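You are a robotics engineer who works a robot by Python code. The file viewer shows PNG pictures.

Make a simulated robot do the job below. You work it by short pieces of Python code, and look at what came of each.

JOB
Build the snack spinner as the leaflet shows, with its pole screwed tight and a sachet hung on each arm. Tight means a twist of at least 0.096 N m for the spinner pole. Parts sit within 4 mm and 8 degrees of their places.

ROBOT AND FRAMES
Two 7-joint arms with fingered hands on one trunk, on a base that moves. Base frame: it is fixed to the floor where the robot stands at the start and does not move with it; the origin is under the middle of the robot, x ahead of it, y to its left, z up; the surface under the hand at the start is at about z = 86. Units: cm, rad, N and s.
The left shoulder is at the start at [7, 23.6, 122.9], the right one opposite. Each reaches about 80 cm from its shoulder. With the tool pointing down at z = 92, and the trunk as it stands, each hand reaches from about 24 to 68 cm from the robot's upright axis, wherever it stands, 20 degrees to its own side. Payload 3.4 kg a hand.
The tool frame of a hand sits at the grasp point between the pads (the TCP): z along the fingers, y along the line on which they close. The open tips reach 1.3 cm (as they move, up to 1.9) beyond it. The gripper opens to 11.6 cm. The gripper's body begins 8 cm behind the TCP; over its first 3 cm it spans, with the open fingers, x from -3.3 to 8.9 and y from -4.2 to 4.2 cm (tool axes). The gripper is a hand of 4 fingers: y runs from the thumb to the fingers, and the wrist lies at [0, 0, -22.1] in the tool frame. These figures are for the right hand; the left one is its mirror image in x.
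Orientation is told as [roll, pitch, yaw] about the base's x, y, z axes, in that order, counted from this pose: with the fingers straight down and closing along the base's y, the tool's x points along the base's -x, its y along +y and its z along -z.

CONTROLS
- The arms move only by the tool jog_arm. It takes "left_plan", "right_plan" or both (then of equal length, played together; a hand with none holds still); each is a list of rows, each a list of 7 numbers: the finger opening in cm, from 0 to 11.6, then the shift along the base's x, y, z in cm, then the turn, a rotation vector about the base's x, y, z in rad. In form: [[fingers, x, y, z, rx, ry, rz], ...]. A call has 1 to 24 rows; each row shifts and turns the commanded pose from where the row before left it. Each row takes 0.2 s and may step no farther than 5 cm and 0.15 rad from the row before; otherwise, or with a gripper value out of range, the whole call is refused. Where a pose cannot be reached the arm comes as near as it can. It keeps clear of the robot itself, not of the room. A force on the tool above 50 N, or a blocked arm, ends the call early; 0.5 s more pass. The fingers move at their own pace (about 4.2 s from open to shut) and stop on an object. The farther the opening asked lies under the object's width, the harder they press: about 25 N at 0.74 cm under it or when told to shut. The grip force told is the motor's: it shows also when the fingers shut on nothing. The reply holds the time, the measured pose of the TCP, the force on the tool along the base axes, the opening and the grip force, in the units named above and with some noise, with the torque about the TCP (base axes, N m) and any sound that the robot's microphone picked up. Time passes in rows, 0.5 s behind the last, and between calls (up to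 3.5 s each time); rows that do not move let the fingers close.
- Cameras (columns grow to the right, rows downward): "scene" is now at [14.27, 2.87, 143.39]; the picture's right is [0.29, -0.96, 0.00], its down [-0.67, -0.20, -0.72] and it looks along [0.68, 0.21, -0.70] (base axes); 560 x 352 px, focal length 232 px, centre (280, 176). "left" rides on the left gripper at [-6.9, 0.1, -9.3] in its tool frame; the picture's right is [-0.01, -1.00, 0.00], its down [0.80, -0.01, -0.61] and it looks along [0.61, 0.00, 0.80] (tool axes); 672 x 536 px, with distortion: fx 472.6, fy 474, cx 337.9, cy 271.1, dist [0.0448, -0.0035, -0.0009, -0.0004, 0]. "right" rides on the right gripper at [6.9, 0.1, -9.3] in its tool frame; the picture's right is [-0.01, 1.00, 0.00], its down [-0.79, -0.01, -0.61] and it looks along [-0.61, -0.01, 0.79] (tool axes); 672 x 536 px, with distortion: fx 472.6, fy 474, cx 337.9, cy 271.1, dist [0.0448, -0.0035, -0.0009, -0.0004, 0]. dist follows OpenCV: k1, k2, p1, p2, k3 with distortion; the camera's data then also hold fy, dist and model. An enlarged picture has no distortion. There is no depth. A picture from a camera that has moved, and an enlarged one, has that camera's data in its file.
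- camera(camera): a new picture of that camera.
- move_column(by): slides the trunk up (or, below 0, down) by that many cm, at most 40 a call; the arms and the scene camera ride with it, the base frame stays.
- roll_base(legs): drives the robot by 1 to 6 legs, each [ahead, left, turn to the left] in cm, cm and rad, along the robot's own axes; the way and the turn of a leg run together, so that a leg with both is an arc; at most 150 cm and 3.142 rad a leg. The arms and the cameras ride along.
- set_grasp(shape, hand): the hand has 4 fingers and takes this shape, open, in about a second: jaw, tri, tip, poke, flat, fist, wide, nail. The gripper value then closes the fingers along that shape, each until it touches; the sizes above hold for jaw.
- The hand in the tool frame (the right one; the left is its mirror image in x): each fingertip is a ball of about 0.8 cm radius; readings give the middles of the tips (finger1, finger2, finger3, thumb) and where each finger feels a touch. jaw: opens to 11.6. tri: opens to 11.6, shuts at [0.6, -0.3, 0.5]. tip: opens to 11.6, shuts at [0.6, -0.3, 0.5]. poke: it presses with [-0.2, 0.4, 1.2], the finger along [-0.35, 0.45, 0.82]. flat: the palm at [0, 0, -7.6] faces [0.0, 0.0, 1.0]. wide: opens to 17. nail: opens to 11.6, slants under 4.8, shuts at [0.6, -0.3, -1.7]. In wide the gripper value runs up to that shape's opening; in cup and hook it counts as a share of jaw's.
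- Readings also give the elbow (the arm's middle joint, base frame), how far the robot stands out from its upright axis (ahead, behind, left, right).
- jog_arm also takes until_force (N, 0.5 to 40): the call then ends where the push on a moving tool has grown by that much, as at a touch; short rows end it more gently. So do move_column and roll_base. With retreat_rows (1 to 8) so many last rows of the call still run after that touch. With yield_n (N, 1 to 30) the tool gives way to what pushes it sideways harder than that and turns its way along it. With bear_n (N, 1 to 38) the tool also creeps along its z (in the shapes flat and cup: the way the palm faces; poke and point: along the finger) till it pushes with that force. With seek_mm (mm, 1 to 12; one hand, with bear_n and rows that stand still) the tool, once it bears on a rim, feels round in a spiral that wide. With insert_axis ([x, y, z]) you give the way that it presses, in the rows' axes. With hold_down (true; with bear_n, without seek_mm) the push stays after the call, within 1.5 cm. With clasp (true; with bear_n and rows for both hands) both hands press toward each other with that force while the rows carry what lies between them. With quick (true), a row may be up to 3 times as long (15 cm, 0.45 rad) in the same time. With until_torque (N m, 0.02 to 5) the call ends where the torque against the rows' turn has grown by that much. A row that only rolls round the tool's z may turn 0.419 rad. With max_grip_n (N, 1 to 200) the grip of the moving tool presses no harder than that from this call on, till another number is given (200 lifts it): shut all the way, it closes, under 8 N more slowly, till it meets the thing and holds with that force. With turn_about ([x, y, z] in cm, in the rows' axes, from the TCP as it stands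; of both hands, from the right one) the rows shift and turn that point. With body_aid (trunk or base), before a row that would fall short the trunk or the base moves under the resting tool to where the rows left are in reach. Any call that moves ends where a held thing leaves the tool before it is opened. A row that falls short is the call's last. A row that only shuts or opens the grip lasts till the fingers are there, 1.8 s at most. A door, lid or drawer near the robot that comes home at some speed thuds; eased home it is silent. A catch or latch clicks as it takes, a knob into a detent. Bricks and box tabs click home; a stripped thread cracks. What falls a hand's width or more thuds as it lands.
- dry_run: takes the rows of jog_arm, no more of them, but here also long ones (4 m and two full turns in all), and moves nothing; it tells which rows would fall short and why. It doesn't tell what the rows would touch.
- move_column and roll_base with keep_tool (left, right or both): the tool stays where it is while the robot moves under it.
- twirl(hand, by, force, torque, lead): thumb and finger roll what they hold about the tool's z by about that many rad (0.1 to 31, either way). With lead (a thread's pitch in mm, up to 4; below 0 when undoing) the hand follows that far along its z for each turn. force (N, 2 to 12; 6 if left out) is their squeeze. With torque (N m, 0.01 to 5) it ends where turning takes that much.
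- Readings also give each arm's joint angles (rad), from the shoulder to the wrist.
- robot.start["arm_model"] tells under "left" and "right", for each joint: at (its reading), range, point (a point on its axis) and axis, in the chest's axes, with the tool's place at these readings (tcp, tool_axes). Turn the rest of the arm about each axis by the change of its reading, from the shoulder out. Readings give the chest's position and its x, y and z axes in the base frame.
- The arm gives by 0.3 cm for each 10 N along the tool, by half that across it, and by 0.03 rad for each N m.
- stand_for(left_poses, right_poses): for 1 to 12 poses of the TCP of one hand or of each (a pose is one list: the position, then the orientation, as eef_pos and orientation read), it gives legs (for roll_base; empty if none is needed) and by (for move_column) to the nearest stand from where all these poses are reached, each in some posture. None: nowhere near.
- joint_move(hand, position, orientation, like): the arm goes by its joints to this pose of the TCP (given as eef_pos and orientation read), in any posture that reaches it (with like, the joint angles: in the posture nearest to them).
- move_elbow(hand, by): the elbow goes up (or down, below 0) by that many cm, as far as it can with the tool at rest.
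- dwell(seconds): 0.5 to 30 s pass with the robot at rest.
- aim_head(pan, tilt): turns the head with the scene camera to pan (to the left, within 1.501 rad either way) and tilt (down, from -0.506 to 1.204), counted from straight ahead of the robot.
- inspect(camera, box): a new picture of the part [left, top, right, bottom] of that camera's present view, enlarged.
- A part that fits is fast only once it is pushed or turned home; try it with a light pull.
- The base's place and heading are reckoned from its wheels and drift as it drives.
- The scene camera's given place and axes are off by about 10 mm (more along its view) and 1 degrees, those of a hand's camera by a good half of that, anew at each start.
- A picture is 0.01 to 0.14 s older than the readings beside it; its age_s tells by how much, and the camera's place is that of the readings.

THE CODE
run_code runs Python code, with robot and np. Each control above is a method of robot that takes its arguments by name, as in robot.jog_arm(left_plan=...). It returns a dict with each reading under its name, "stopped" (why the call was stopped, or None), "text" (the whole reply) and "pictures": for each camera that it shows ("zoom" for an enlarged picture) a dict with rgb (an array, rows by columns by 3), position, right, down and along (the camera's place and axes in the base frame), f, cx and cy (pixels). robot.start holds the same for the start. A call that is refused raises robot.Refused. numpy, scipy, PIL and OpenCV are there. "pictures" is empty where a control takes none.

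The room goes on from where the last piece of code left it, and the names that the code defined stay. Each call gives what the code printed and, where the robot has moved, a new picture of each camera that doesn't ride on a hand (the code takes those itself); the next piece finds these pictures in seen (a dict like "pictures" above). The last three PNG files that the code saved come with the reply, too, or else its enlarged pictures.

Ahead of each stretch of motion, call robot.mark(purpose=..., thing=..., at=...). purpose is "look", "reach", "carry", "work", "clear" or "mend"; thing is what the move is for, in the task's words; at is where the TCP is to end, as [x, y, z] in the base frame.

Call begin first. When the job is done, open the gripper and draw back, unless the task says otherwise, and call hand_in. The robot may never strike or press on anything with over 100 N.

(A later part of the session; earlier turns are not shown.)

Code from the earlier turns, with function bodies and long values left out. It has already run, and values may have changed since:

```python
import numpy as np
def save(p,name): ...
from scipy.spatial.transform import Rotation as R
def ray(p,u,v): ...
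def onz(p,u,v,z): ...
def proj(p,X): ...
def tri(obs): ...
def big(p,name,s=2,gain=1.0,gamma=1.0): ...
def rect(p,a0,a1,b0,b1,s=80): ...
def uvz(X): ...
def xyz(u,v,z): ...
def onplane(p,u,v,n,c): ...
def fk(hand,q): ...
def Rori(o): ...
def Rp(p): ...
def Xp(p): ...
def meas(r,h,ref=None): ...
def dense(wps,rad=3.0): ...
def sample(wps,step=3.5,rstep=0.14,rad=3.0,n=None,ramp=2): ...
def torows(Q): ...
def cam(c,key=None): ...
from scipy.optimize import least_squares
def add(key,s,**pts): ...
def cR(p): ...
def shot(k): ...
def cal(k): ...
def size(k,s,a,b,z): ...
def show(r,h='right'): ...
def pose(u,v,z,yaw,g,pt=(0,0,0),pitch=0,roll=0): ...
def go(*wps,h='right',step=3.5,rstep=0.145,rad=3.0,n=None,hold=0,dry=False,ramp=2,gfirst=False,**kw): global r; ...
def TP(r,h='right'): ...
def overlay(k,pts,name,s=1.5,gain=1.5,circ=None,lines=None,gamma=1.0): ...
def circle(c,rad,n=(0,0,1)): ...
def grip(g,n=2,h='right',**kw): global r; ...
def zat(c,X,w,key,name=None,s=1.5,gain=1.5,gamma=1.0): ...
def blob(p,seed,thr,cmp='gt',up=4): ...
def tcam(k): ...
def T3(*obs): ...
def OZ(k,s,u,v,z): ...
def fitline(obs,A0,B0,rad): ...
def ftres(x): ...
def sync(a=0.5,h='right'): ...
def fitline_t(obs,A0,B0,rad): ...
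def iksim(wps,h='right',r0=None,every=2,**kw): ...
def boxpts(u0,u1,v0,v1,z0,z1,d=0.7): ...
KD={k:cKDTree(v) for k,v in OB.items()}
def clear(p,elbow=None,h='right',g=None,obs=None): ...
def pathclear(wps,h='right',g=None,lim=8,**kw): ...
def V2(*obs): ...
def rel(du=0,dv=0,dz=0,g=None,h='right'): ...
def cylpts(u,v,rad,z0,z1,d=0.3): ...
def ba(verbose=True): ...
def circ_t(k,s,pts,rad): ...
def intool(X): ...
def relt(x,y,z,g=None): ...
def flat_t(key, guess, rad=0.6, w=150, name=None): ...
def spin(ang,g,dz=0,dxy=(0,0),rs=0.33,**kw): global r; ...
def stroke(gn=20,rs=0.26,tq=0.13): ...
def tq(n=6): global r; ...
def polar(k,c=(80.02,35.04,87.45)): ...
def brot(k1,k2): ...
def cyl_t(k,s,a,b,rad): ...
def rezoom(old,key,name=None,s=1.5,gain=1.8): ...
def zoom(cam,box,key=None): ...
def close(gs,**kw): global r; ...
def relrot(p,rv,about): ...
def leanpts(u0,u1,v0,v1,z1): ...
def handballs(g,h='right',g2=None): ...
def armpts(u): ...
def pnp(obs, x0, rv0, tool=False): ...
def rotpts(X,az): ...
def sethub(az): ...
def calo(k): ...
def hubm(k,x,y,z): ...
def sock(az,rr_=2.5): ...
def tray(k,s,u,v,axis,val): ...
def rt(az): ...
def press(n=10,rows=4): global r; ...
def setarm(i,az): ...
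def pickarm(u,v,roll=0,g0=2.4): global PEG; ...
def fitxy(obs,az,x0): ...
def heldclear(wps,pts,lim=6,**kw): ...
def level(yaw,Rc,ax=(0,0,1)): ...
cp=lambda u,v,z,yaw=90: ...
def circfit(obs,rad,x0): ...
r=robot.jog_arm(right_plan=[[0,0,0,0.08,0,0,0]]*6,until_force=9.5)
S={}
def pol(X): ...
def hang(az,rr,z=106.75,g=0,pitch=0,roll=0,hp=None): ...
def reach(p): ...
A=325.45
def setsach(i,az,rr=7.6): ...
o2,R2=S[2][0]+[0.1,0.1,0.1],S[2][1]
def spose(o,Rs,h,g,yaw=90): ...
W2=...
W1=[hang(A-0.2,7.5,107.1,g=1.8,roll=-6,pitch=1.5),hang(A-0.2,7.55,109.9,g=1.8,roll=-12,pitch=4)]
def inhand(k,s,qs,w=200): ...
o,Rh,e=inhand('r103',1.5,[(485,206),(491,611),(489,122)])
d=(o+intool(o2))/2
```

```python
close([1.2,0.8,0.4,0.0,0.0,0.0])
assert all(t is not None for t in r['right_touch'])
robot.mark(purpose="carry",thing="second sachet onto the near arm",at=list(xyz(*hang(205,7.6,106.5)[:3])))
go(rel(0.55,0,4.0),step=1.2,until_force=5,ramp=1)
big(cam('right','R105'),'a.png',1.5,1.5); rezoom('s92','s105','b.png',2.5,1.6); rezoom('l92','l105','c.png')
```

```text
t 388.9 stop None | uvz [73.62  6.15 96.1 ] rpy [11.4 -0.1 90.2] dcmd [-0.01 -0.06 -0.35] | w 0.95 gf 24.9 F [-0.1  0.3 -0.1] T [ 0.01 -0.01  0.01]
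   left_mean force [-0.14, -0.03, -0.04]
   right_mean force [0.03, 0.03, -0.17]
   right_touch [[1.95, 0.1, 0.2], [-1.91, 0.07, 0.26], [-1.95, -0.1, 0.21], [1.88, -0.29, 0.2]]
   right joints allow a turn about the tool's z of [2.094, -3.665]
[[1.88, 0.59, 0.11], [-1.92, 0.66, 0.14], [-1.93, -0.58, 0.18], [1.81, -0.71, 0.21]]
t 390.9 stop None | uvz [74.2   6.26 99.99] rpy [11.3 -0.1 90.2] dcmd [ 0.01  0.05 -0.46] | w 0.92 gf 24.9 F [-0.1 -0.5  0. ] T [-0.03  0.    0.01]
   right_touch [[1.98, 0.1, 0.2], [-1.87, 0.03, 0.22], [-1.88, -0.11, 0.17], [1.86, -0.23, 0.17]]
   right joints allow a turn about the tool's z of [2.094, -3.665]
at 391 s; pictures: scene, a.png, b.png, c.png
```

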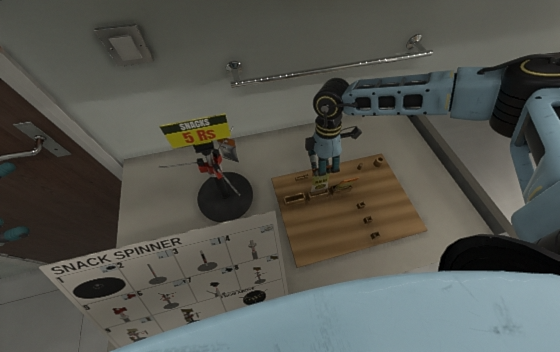

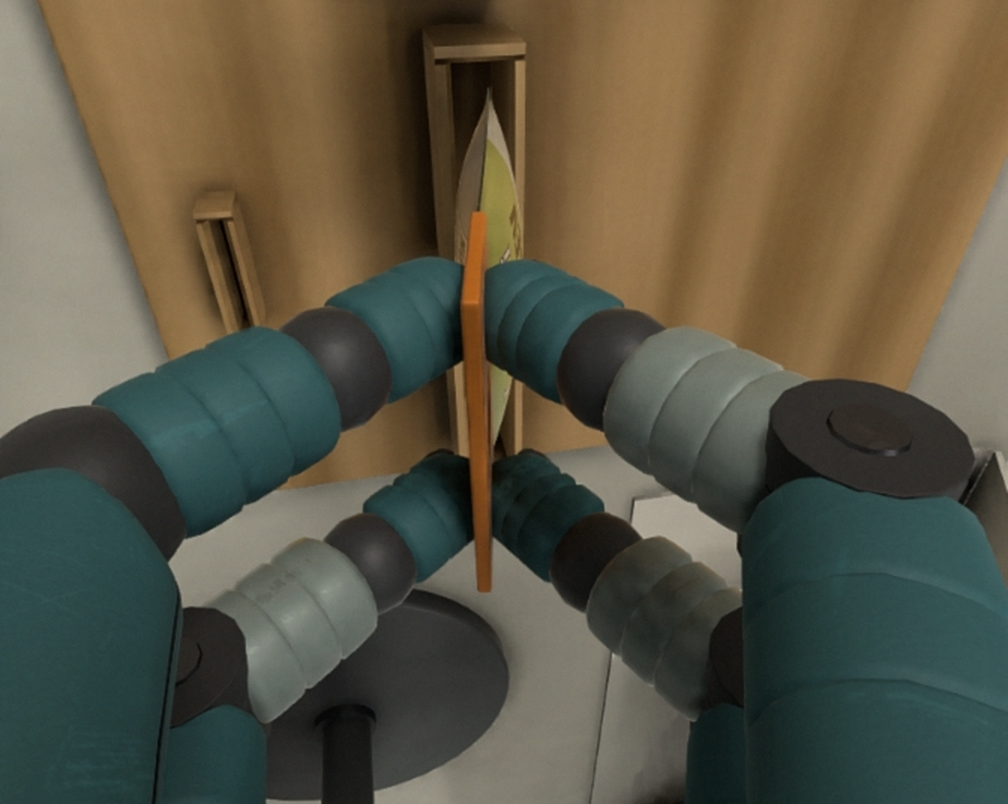

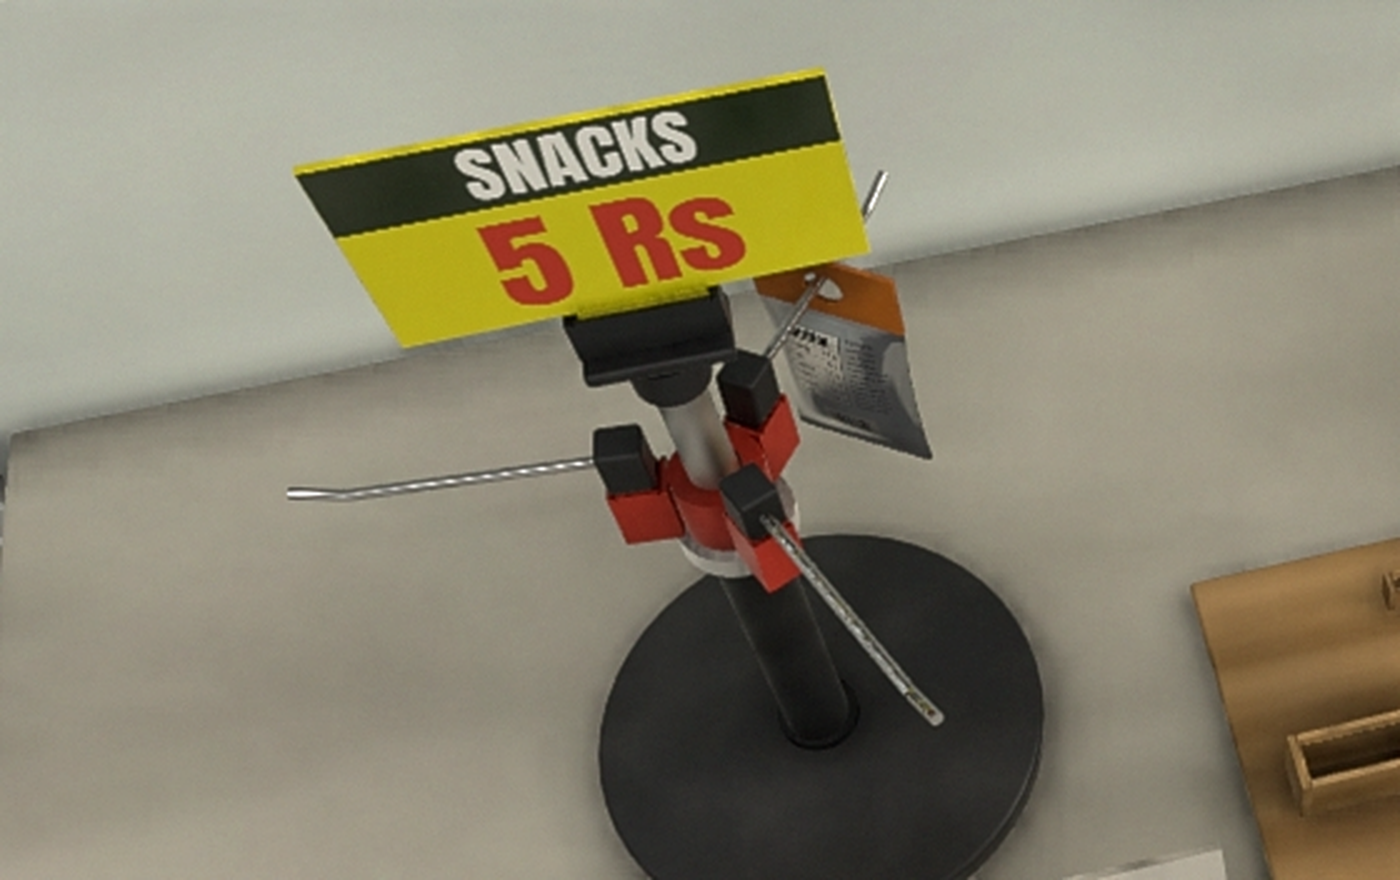

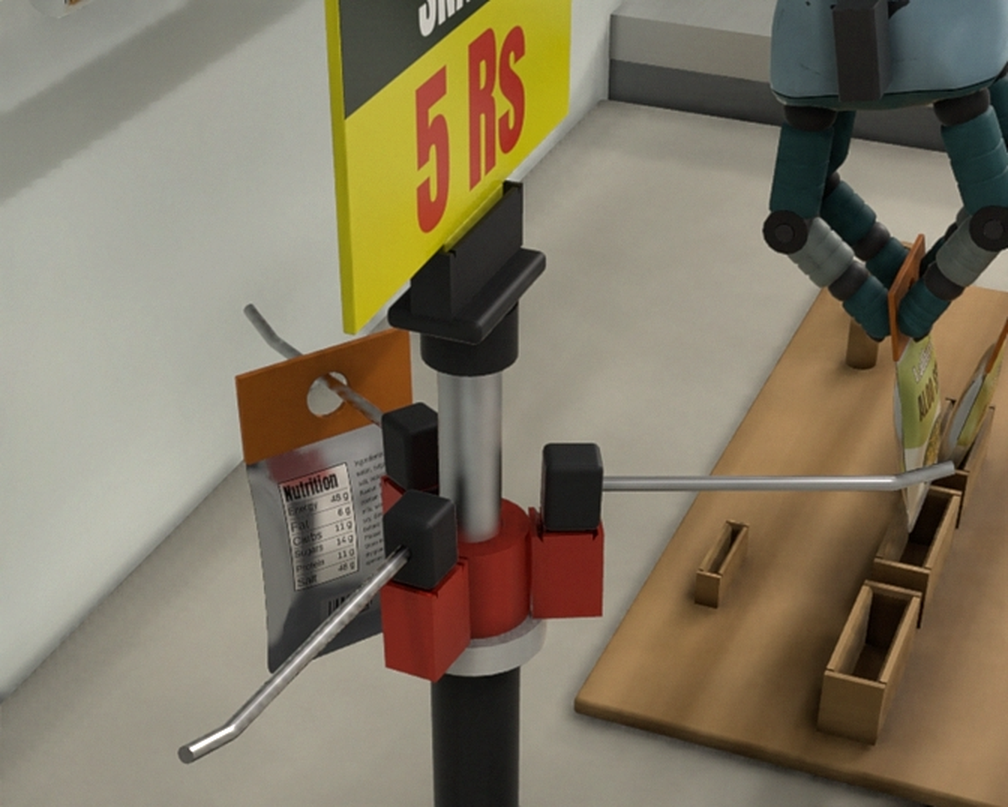

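```python
HP,Rh,e=inhand('R105',1.5,[(470,304),(484,591),(479,212),(490,87)]); print(HP,Rh.as_euler('xyz',degrees=True),e); HP[1]=-0.1
for n,a,b in [('t205',(939,721),(954,468)),('b205',(908,694),(894,483)),('r205',(766,517),(603,483)),('t85',(288,494),(185,754)),('b85',(346,498),(232,730))]:
    X,e=T3(('s105',2.5,*a),('l105',1.5,*b)); print(n,X,pol(X),e)
KD.pop('s2',None); A=205.6
SP=[HP+Rh.apply((x,0,z)) for x in (-2.75,-1.4,0,1.4,2.75) for z in (-1.35,1,2,3,5,9.05)]
W=[pose(73.5,10,107,95,0,roll=8),hang(A+22,15.2,109.3,roll=5),hang(A,14.5,109.3,roll=5),hang(A,13.7,107.15,roll=4)]
W[1][5]=np.radians(A-90)
pathclear(W,rad=1.5,lim=5); heldclear(W,SP,rad=1.5); print([reach(p) for p in W]); iksim(W,every=3); print(KD['leaf'].data.min(0),KD['leaf'].data.max(0))
```

```text
[ 0.009 -0.012  0.169] [-0.254  0.079 -0.257] [ 0.2 -0.7 -0.   0.1 -0.3  1.1  0.1 -0.5 -0.   0.  -0. ]
t205 [ 68.745  29.497 106.777] [ 12.57 206.16 106.78] [0.07, 0.07]
b205 [ 70.077  30.25  106.396] [ 11.05 205.7  106.4 ] [0.03, 0.03]
r205 [ 77.029  33.521 106.628] [  3.36 206.85 106.63] [0.09, 0.09]
t85 [ 81.098  47.542 107.228] [ 12.55  85.12 107.23] [0.06, 0.06]
b85 [ 80.887  46.016 106.745] [ 11.01  85.53 106.74] [0.05, 0.05]
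{'leaf': (1.3, 29), 's1': (3.8, 0), 'w1': (0.9, 31)} 33
held {'s1': (2.4, 0), 'h1': (2.9, 0), 'h2': (1.9, 0), 'h3': (2.6, 0), 'w1': (1.1, 45)} 46
[39.9, 39.3, 39.8, 40.7]
0 [ 1.41  0.83 -1.88  1.65 -1.56  1.29  0.81] elb [ 59. -13. 135.] wr [ 79.   6. 122.]
3 [ 1.51  0.82 -1.84  1.81 -1.56  1.37  0.9 ] elb [ 59. -13. 137.] wr [ 77.  10. 128.]
6 [ 1.55  0.61 -1.8   1.89 -1.58  1.41  0.97] elb [ 63.  -8. 138.] wr [ 73.  19. 131.]
9 [ 1.54  0.34 -1.77  1.85 -1.58  1.42  1.07] elb [ 65.  -1. 137.] wr [ 69.  28. 131.]
11 [ 1.51  0.27 -1.8   1.8  -1.63  1.38  1.09] elb [ 66.   0. 136.] wr [ 69.  30. 129.]
[46.5 22.6 86.8] [ 61.   64.5 113.7]
at 391 s; pictures: none, as the robot has not moved
```

```python
A=205.9
W=[pose(73.5,10,107,95,0,roll=8),hang(A+22,15.2,109.3,roll=5),hang(A,14.4,109.3,roll=5),hang(A,13.7,107.2,roll=4)]; W[1][5]=np.radians(A-90)
go(*W,rad=1.5,step=3)
x,M=TP(r); H=uvz(x+M@HP); print(H,pol(H))
rezoom('r97','r106','a.png',1.5,1.5); zat('scene',H,93,'s106','b.png',2,1.6); zat('left',H+[3,1,0],200,'l106','c.png',1.5,2)
```

```text
t 393.8 stop None | uvz [ 67.5   28.95 106.91] rpy [  4.    0.2 115.8] dcmd [-0.13 -0.09 -0.47] | w 0.92 gf 25.1 F [ 0.1 -1.  -0.3] T [-0.01  0.   -0.05]
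   right_touch [[1.88, 0.15, 0.17], [-1.91, 0.12, 0.21], [-1.88, -0.13, 0.28], [1.92, -0.22, 0.17]]
   right joints allow a turn about the tool's z of [1.92, -4.014]
[ 67.581  28.976 106.734] [ 13.85 205.97 106.73]
at 394 s; pictures: scene, a.png, b.png, c.png
```

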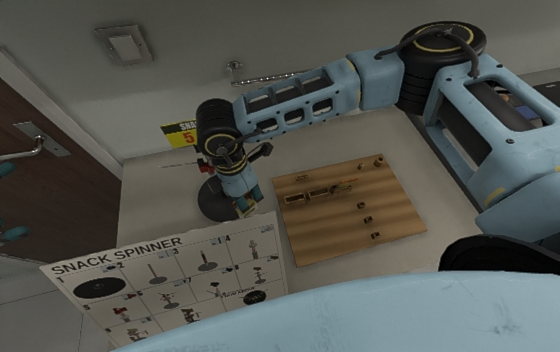

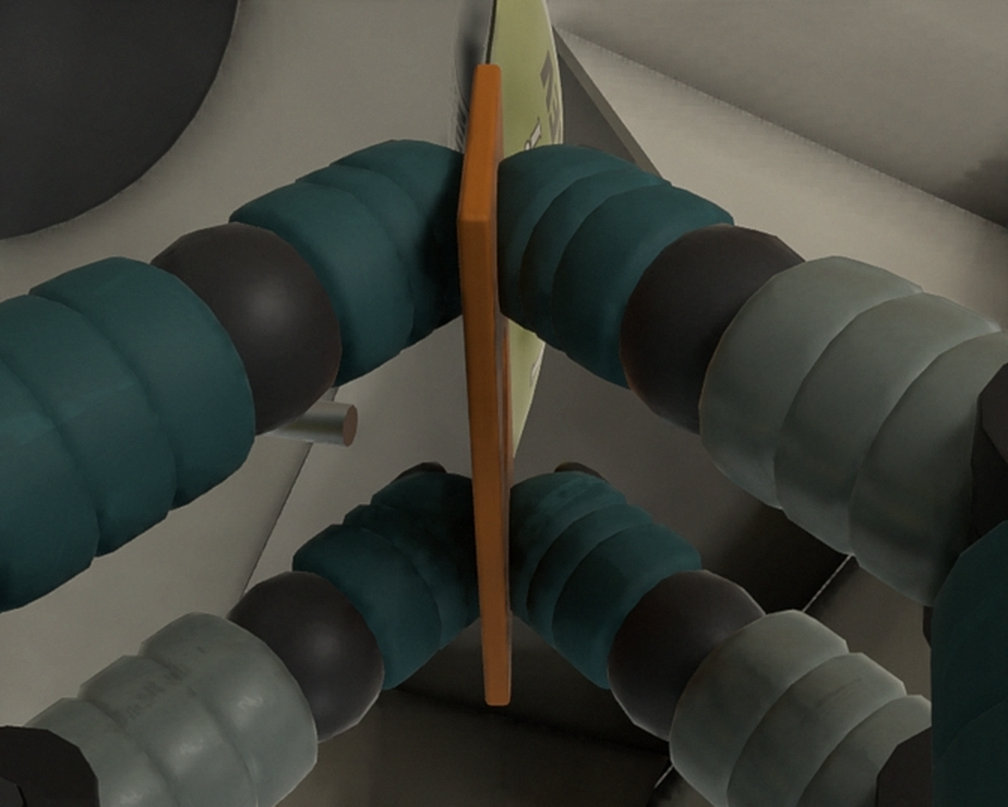

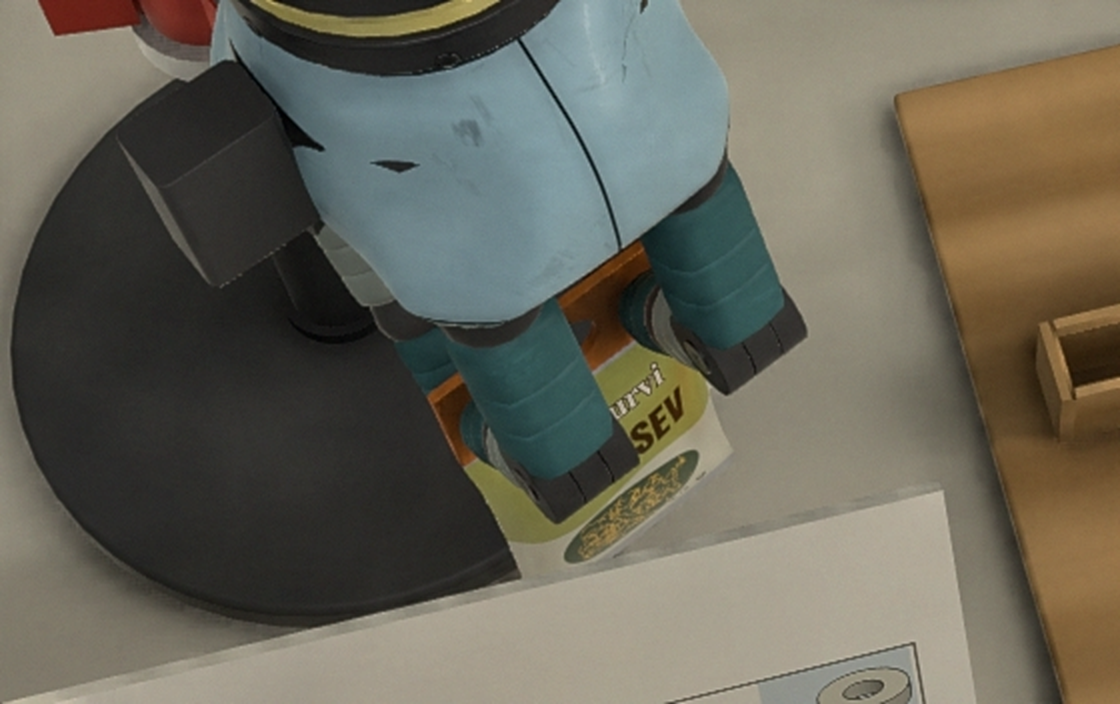

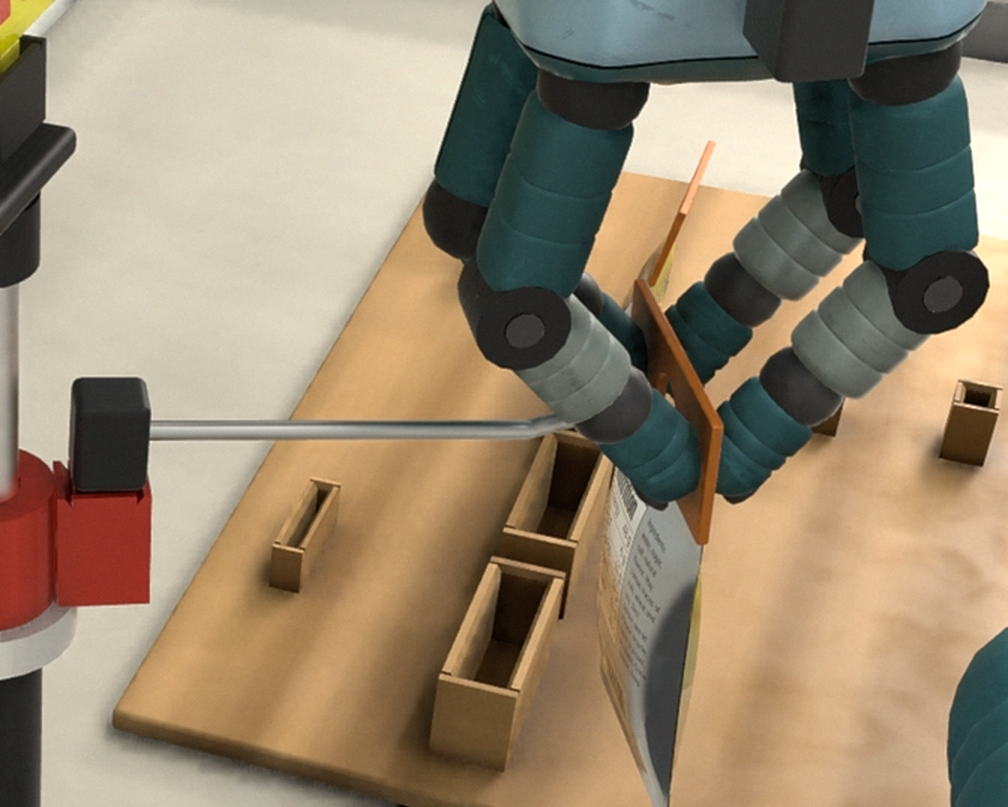

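```python
tip,e=T3(('r106',1.5,350,425),('l105',1.5,954,468)); print(tip,pol(tip),e,intool(tip))
a,e1=T3(('r106',1.5,474,221),('l106',1.5,640,281)); b,e2=T3(('r106',1.5,498,705),('l106',1.5,716,427)); print(intool(a),intool(b),e1,e2)
ho=(a+b)/2+uvz(M@np.array([0,0,1.35])); print(ho,pol(ho),intool(ho),pol(tip)-pol(ho))
```

```text
[ 68.728  29.747 106.876] [ 12.48 205.09 106.88] [0.07, 0.07] [-0.186 -1.454 -0.069]
[ 2.662 -0.156 -1.255] [-2.837 -0.129 -1.246] [0.05, 0.05] [0.03, 0.03]
[ 67.582  29.084 106.801] [ 13.8  205.57 106.8 ] [-0.088 -0.142  0.099] [-1.32 -0.48  0.08]
at 394 s; pictures: none, as the robot has not moved
```

```python
A=205.5
go(hang(A,12.6,107.25,roll=3.5),hang(A,11.0,106.85,roll=2.5),hang(A,9.5,106.85,roll=1.3),step=0.45,rad=0.3,until_force=2.5,ramp=1)
x,M=TP(r); H=uvz(x+M@HP); print(H,pol(H))
rezoom('r97','r107','a.png',1.5,1.5); rezoom('l106','l107','c.png',1.5,2)
```

```text
t 396.6 stop None | uvz [ 71.49  31.11 106.64] rpy [  1.3   0.5 115.5] dcmd [ 0.12  0.18 -0.38] | w 0.93 gf 25.1 F [-0.1 -0.4  0.3] T [-0.02 -0.01 -0.01]
   right_touch [[1.86, 0.14, 0.09], [-1.87, 0.05, 0.18], [-1.94, 0.0, 0.25], [1.87, -0.16, 0.2]]
   right joints allow a turn about the tool's z of [1.92, -4.014]
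[ 71.58   31.139 106.468] [  9.31 204.78 106.47]
at 397 s; pictures: scene, a.png, c.png
```

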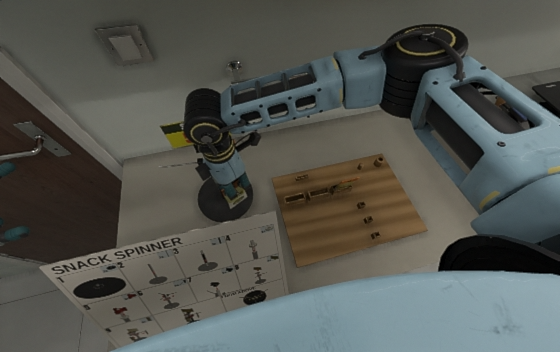

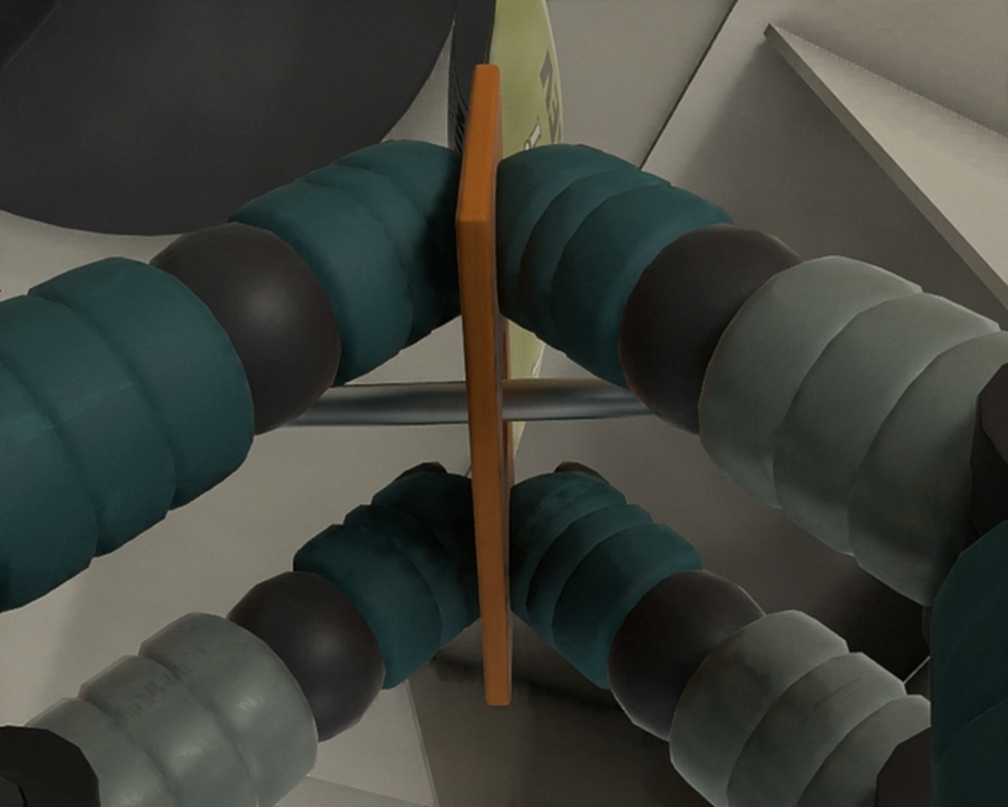

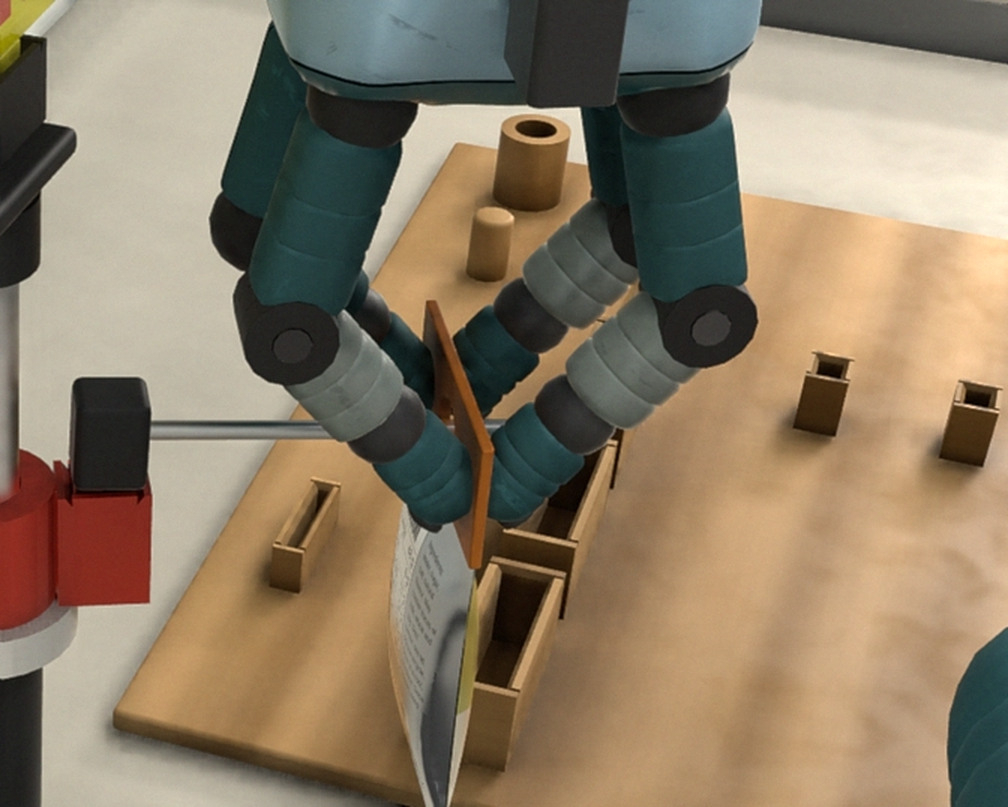

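```python
go(hang(A+0.5,8.1,106.8,roll=0.2),hang(A+0.5,7.7,106.55),step=0.45,rad=0.3,until_force=2.5,ramp=1)
x,M=TP(r); H=uvz(x+M@HP); print(H,pol(H))
rezoom('r97','r108','a.png',1.5,1.5); rezoom('l106','l108','c.png',1.5,2)
```

```text
t 398.2 stop None | uvz [ 72.98  31.59 106.52] rpy [  0.2   0.3 115.7] dcmd [-0.03 -0.05 -0.2 ] | w 0.93 gf 25.3 F [0.4 1.2 0.1] T [0.02 0.01 0.01]
   right_touch [[1.9, 0.09, 0.05], [-1.89, 0.05, 0.17], [-1.97, -0.13, 0.2], [1.86, -0.12, 0.25]]
   right joints allow a turn about the tool's z of [2.094, -3.84]
[ 73.076  31.626 106.35 ] [  7.75 206.15 106.35]
at 398 s; pictures: scene, a.png, c.png
```

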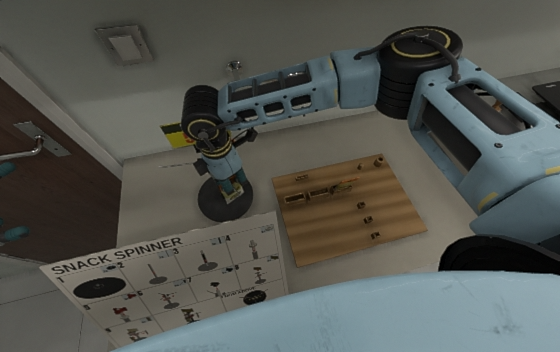

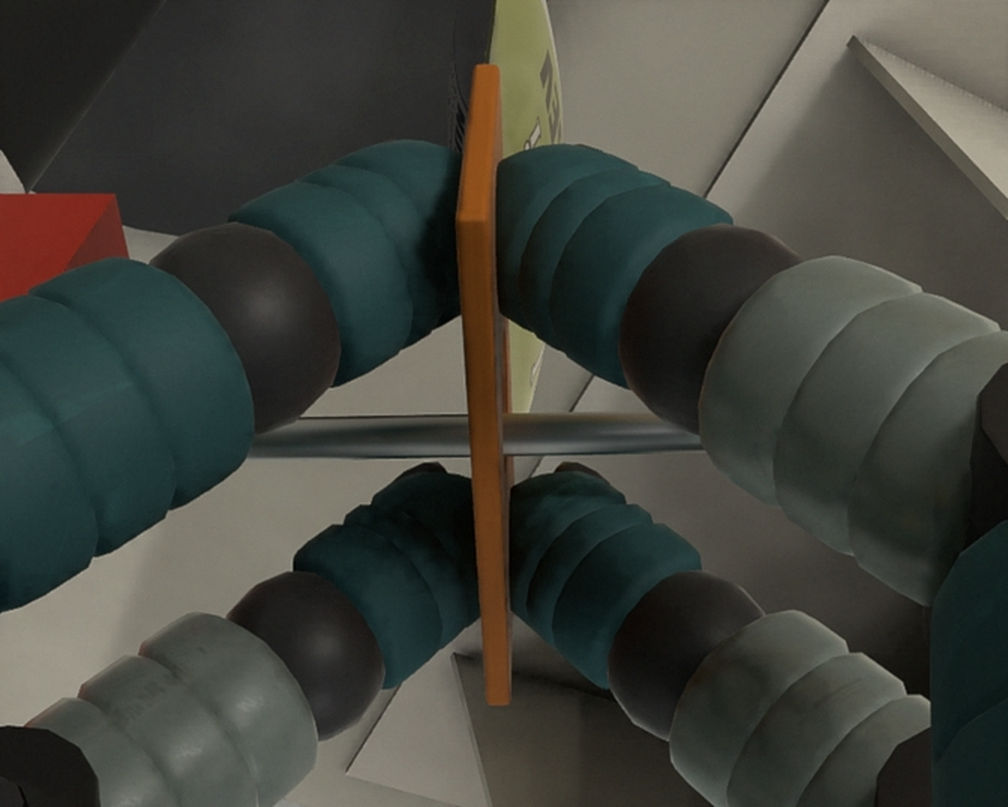

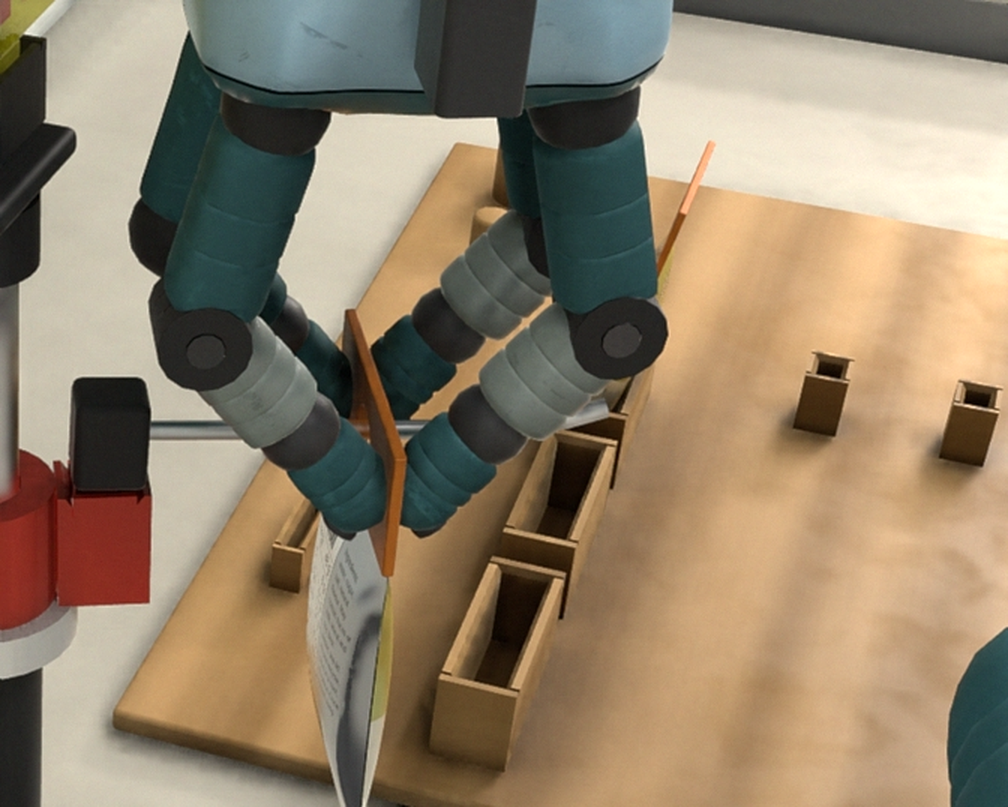

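```python
robot.mark(purpose="clear",thing="second sachet",at=list(xyz(*hang(A,7.7,109.8)[:3])))
close([0.5,1.0,1.4]); grip(1.8,1)
setsach(1,A,7.7)
rezoom('r97','r109','a.png',1.5,1.5); rezoom('l106','l109','c.png',1.5,2)
W1=[hang(A+.5,7.7,107.2,g=1.8,roll=-5),hang(A+.5,7.75,109.6,g=1.8,roll=-10),hang(A+2,11.3,109.6,g=1.2,roll=-8),hang(A+3,11.3,106.7,g=1.0,roll=-8)]
pathclear(W1,lim=3,rad=0.7,step=0.3)
arc=[hang(a,11.3,106.7,g=1.0,roll=np.interp(a,[208,235,285,306],[-8,-15,-15,-10])) for a in np.linspace(A+3,305.5,21)]
for p in arc[::2]: print(round(np.degrees(p[5])+90),reach(p),{k:v for k,v in clear(p).items() if v<4 and k not in('w1','w2','hs1','hs2','hub')})
```

```text
t 399.1 stop None | uvz [ 72.98  31.6  106.51] rpy [  0.1   0.3 115.7] dcmd [-0.03 -0.04 -0.21] | w 1.26 gf 0.1 F [-0.6  0.3  0.1] T [-0.   -0.01  0.01]
   left_mean force [0.05, 0.09, 0.09]
   right_mean force [-0.37, 0.3, -0.24]
   right_touch [[1.9, 0.08, 0.15], None, None, [1.88, -0.11, 0.24]]
   right joints allow a turn about the tool's z of [2.094, -3.84]
[[1.93, 0.8, 0.17], [-1.91, 0.82, 0.21], [-1.97, -0.87, 0.2], [1.95, -0.89, 0.19]]
t 400.2 stop None | uvz [ 72.98  31.6  106.52] rpy [  0.1   0.3 115.7] dcmd [-0.03 -0.04 -0.2 ] | w 1.76 gf 0.1 F [-1.  -0.   0.3] T [0.04 0.01 0.02]
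   left_mean force [-0.03, -0.01, -0.01]
   right_mean force [0.16, -0.12, 0.07]
   right joints allow a turn about the tool's z of [2.094, -3.84]
[[1.88, 1.58, 0.39], [-1.95, 1.57, 0.43], [-1.87, -1.62, 0.43], [1.94, -1.57, 0.42]]
{'pole': (2.1, 0), 'hub': (2.1, 0), 'w1': (0.4, 28), 'cap': (0.8, 3), 'sign': (1.8, 8), 'hs1': (0.7, 0)} 33
208 38.5 {'leaf': 3.5}
218 37.5 {}
228 37.1 {}
238 37.7 {'sign': 3.2}
247 39.4 {'sign': 2.6}
257 41.6 {'sign': 2.4}
267 44.1 {'sign': 2.5}
276 46.8 {'sign': 2.4}
286 49.6 {'sign': 2.4}
296 52.3 {'sign': 2.6}
306 54.6 {'rail': 3.4, 'sign': 3.2}
at 400 s; pictures: scene, a.png, c.png
```

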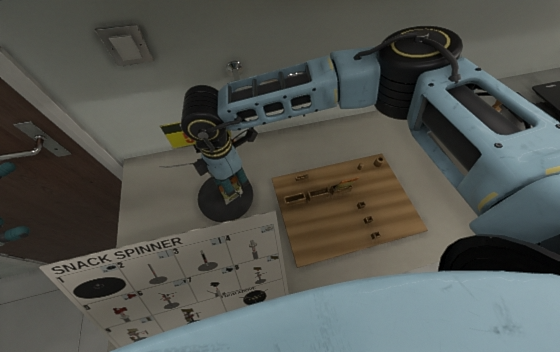

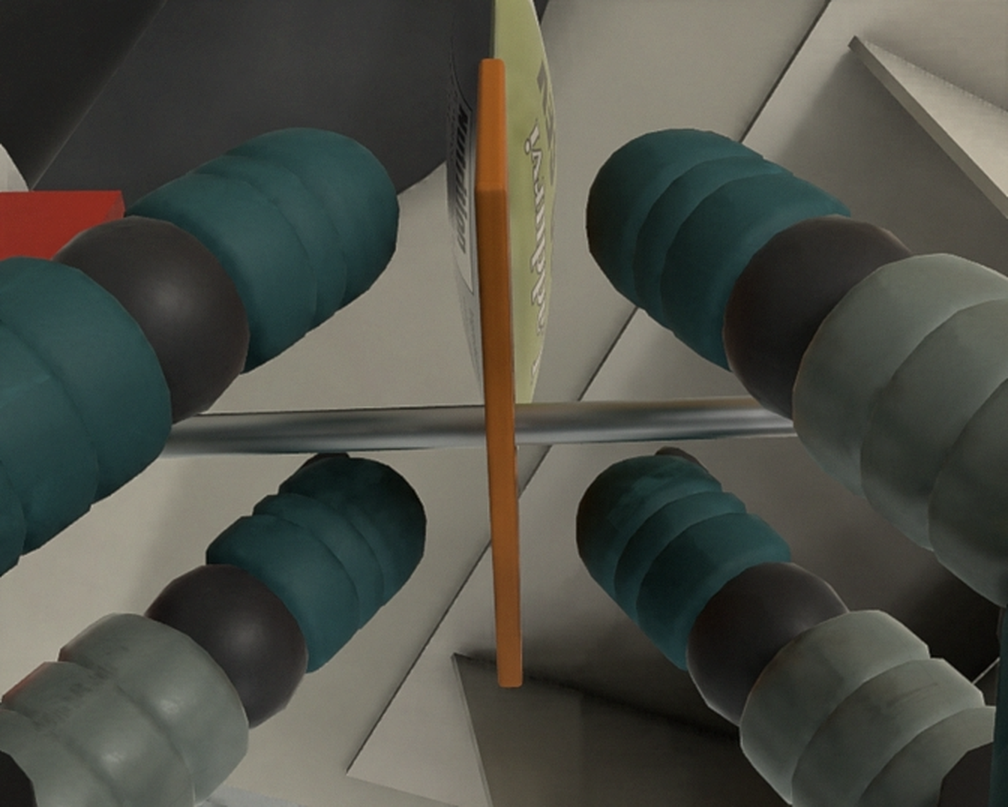

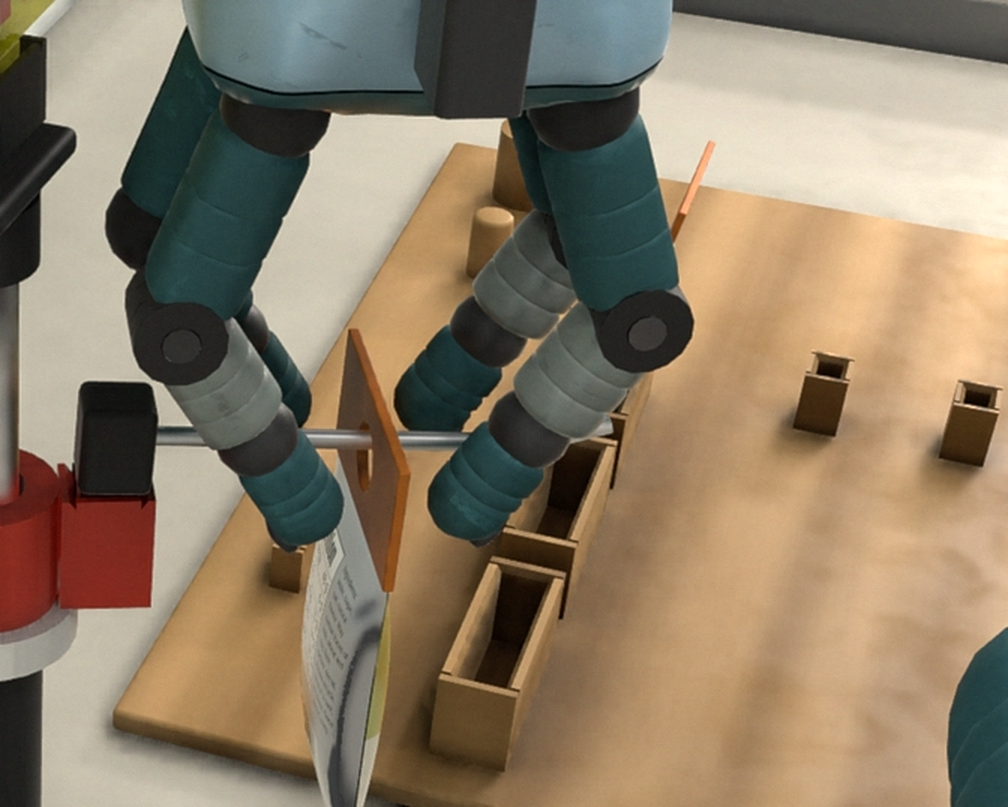

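```python
W1=[hang(A+.5,7.75,107.2,g=1.8,roll=-5),hang(A+.5,7.8,109.5,g=1.8,roll=-10),hang(A+1,9.5,109.7,g=1.8,roll=-10),hang(A+2,11.5,109.2,g=0.8,roll=-10),hang(A+2.5,11.4,106.25,g=0.8,roll=-10)]
setsach(1,A,7.85); pathclear(W1,lim=4,rad=0.7,step=0.3)
robot.mark(purpose="reach",thing="arm's outer end, to turn the hub",at=list(xyz(*W1[-1][:3])))
go(*W1,step=0.9,rstep=0.06,rad=0.7,ramp=1)
rezoom('r97','r110','a.png',1.5,1.5); rezoom('l106','l110','c.png',1.5,2)
```

```text
{'leaf': (2.9, 33), 'pole': (2.1, 0), 'hub': (2.1, 0), 'w1': (0.5, 27), 'w2': (3.5, 0), 'w3': (3.6, 0), 'cap': (0.8, 3), 'sign': (1.8, 9), 'hs1': (0.7, 0)} 34
t 403.4 stop None | uvz [ 69.9   29.69 106.32] rpy [-10.3   0.3 117.6] dcmd [ 0.05  0.05 -0.08] | w 0.66 gf 0.1 F [-1.1  0.4 -0.7] T [-0.02 -0.02  0.  ]
   right joints allow a turn about the tool's z of [2.443, -4.189]
at 403 s; pictures: scene, a.png, c.png
```

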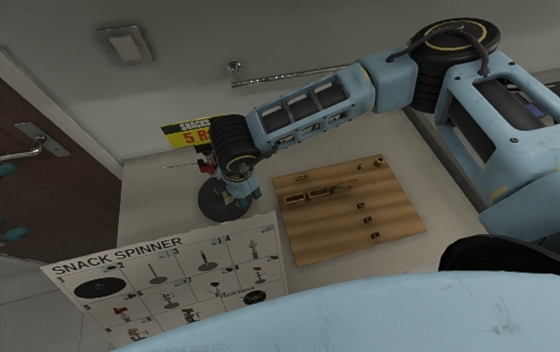

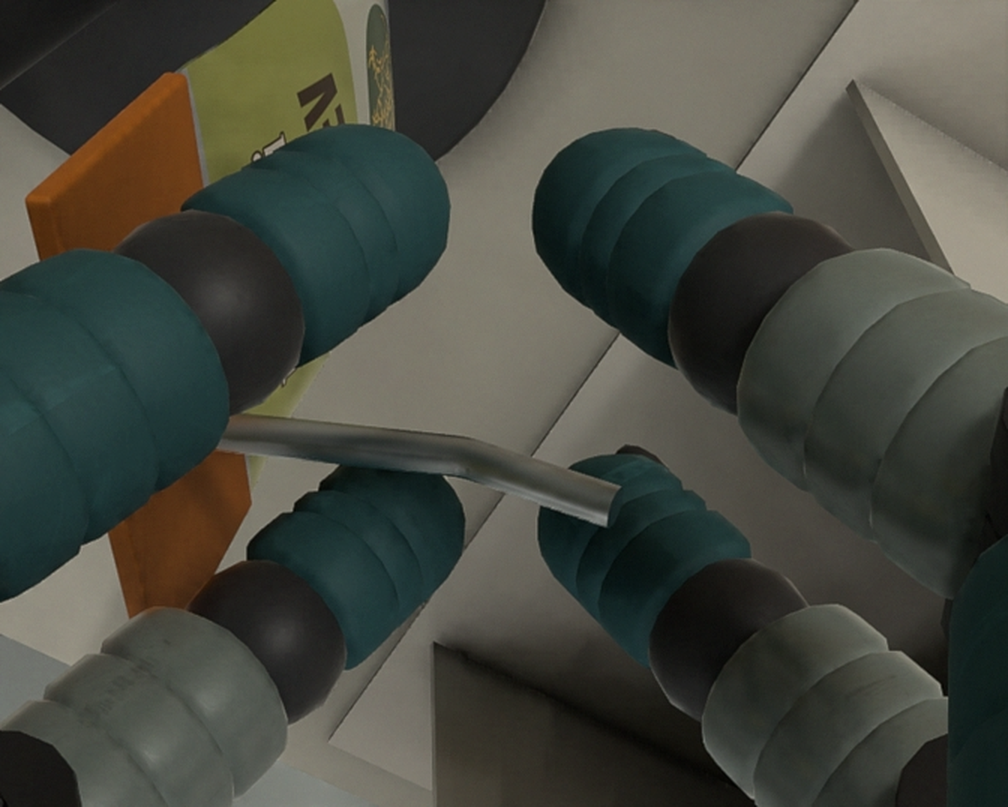

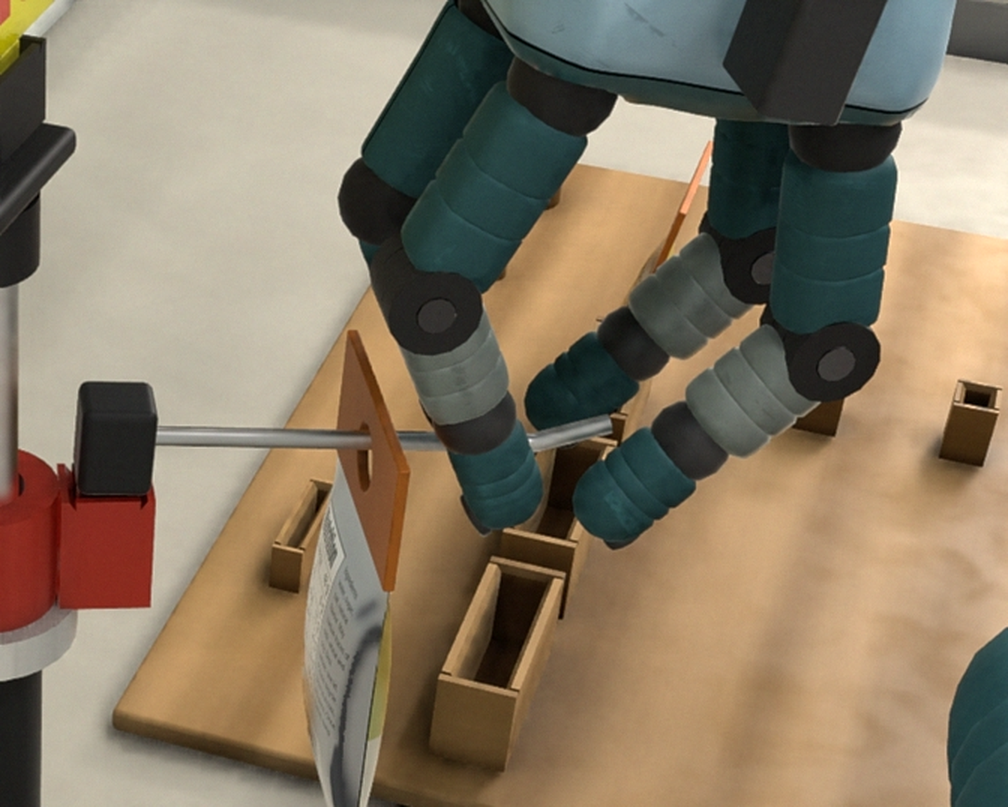

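```python
arc=[hang(a,11.4,106.25,g=0.8,roll=np.interp(a,[208,235,285,306],[-10,-14,-14,-11])) for a in np.linspace(A+2.5,305.2,21)[1:]]
robot.mark(purpose="work",thing="turn the hub to bring the empty arm to the front",at=list(xyz(*arc[-1][:3])))
go(*arc,n=24,ramp=4,rad=0.3)
rezoom('r97','r111','a.png',1.5,1.5); rezoom('s92','s111','b.png',2.5,1.6); rezoom('l92','l111','c.png')
```

```text
t 408.9 stop None | uvz [ 86.71  25.59 106.04] rpy [-11.2   0.2 214.9] dcmd [ 0.04 -0.03 -0.36] | w 0.66 gf 0.1 F [ 0.5 -0.9  0.3] T [-0.01  0.01  0.  ]
   right joints allow a turn about the tool's z of [4.538, -1.396]
at 409 s; pictures: scene, a.png, b.png, c.png
```

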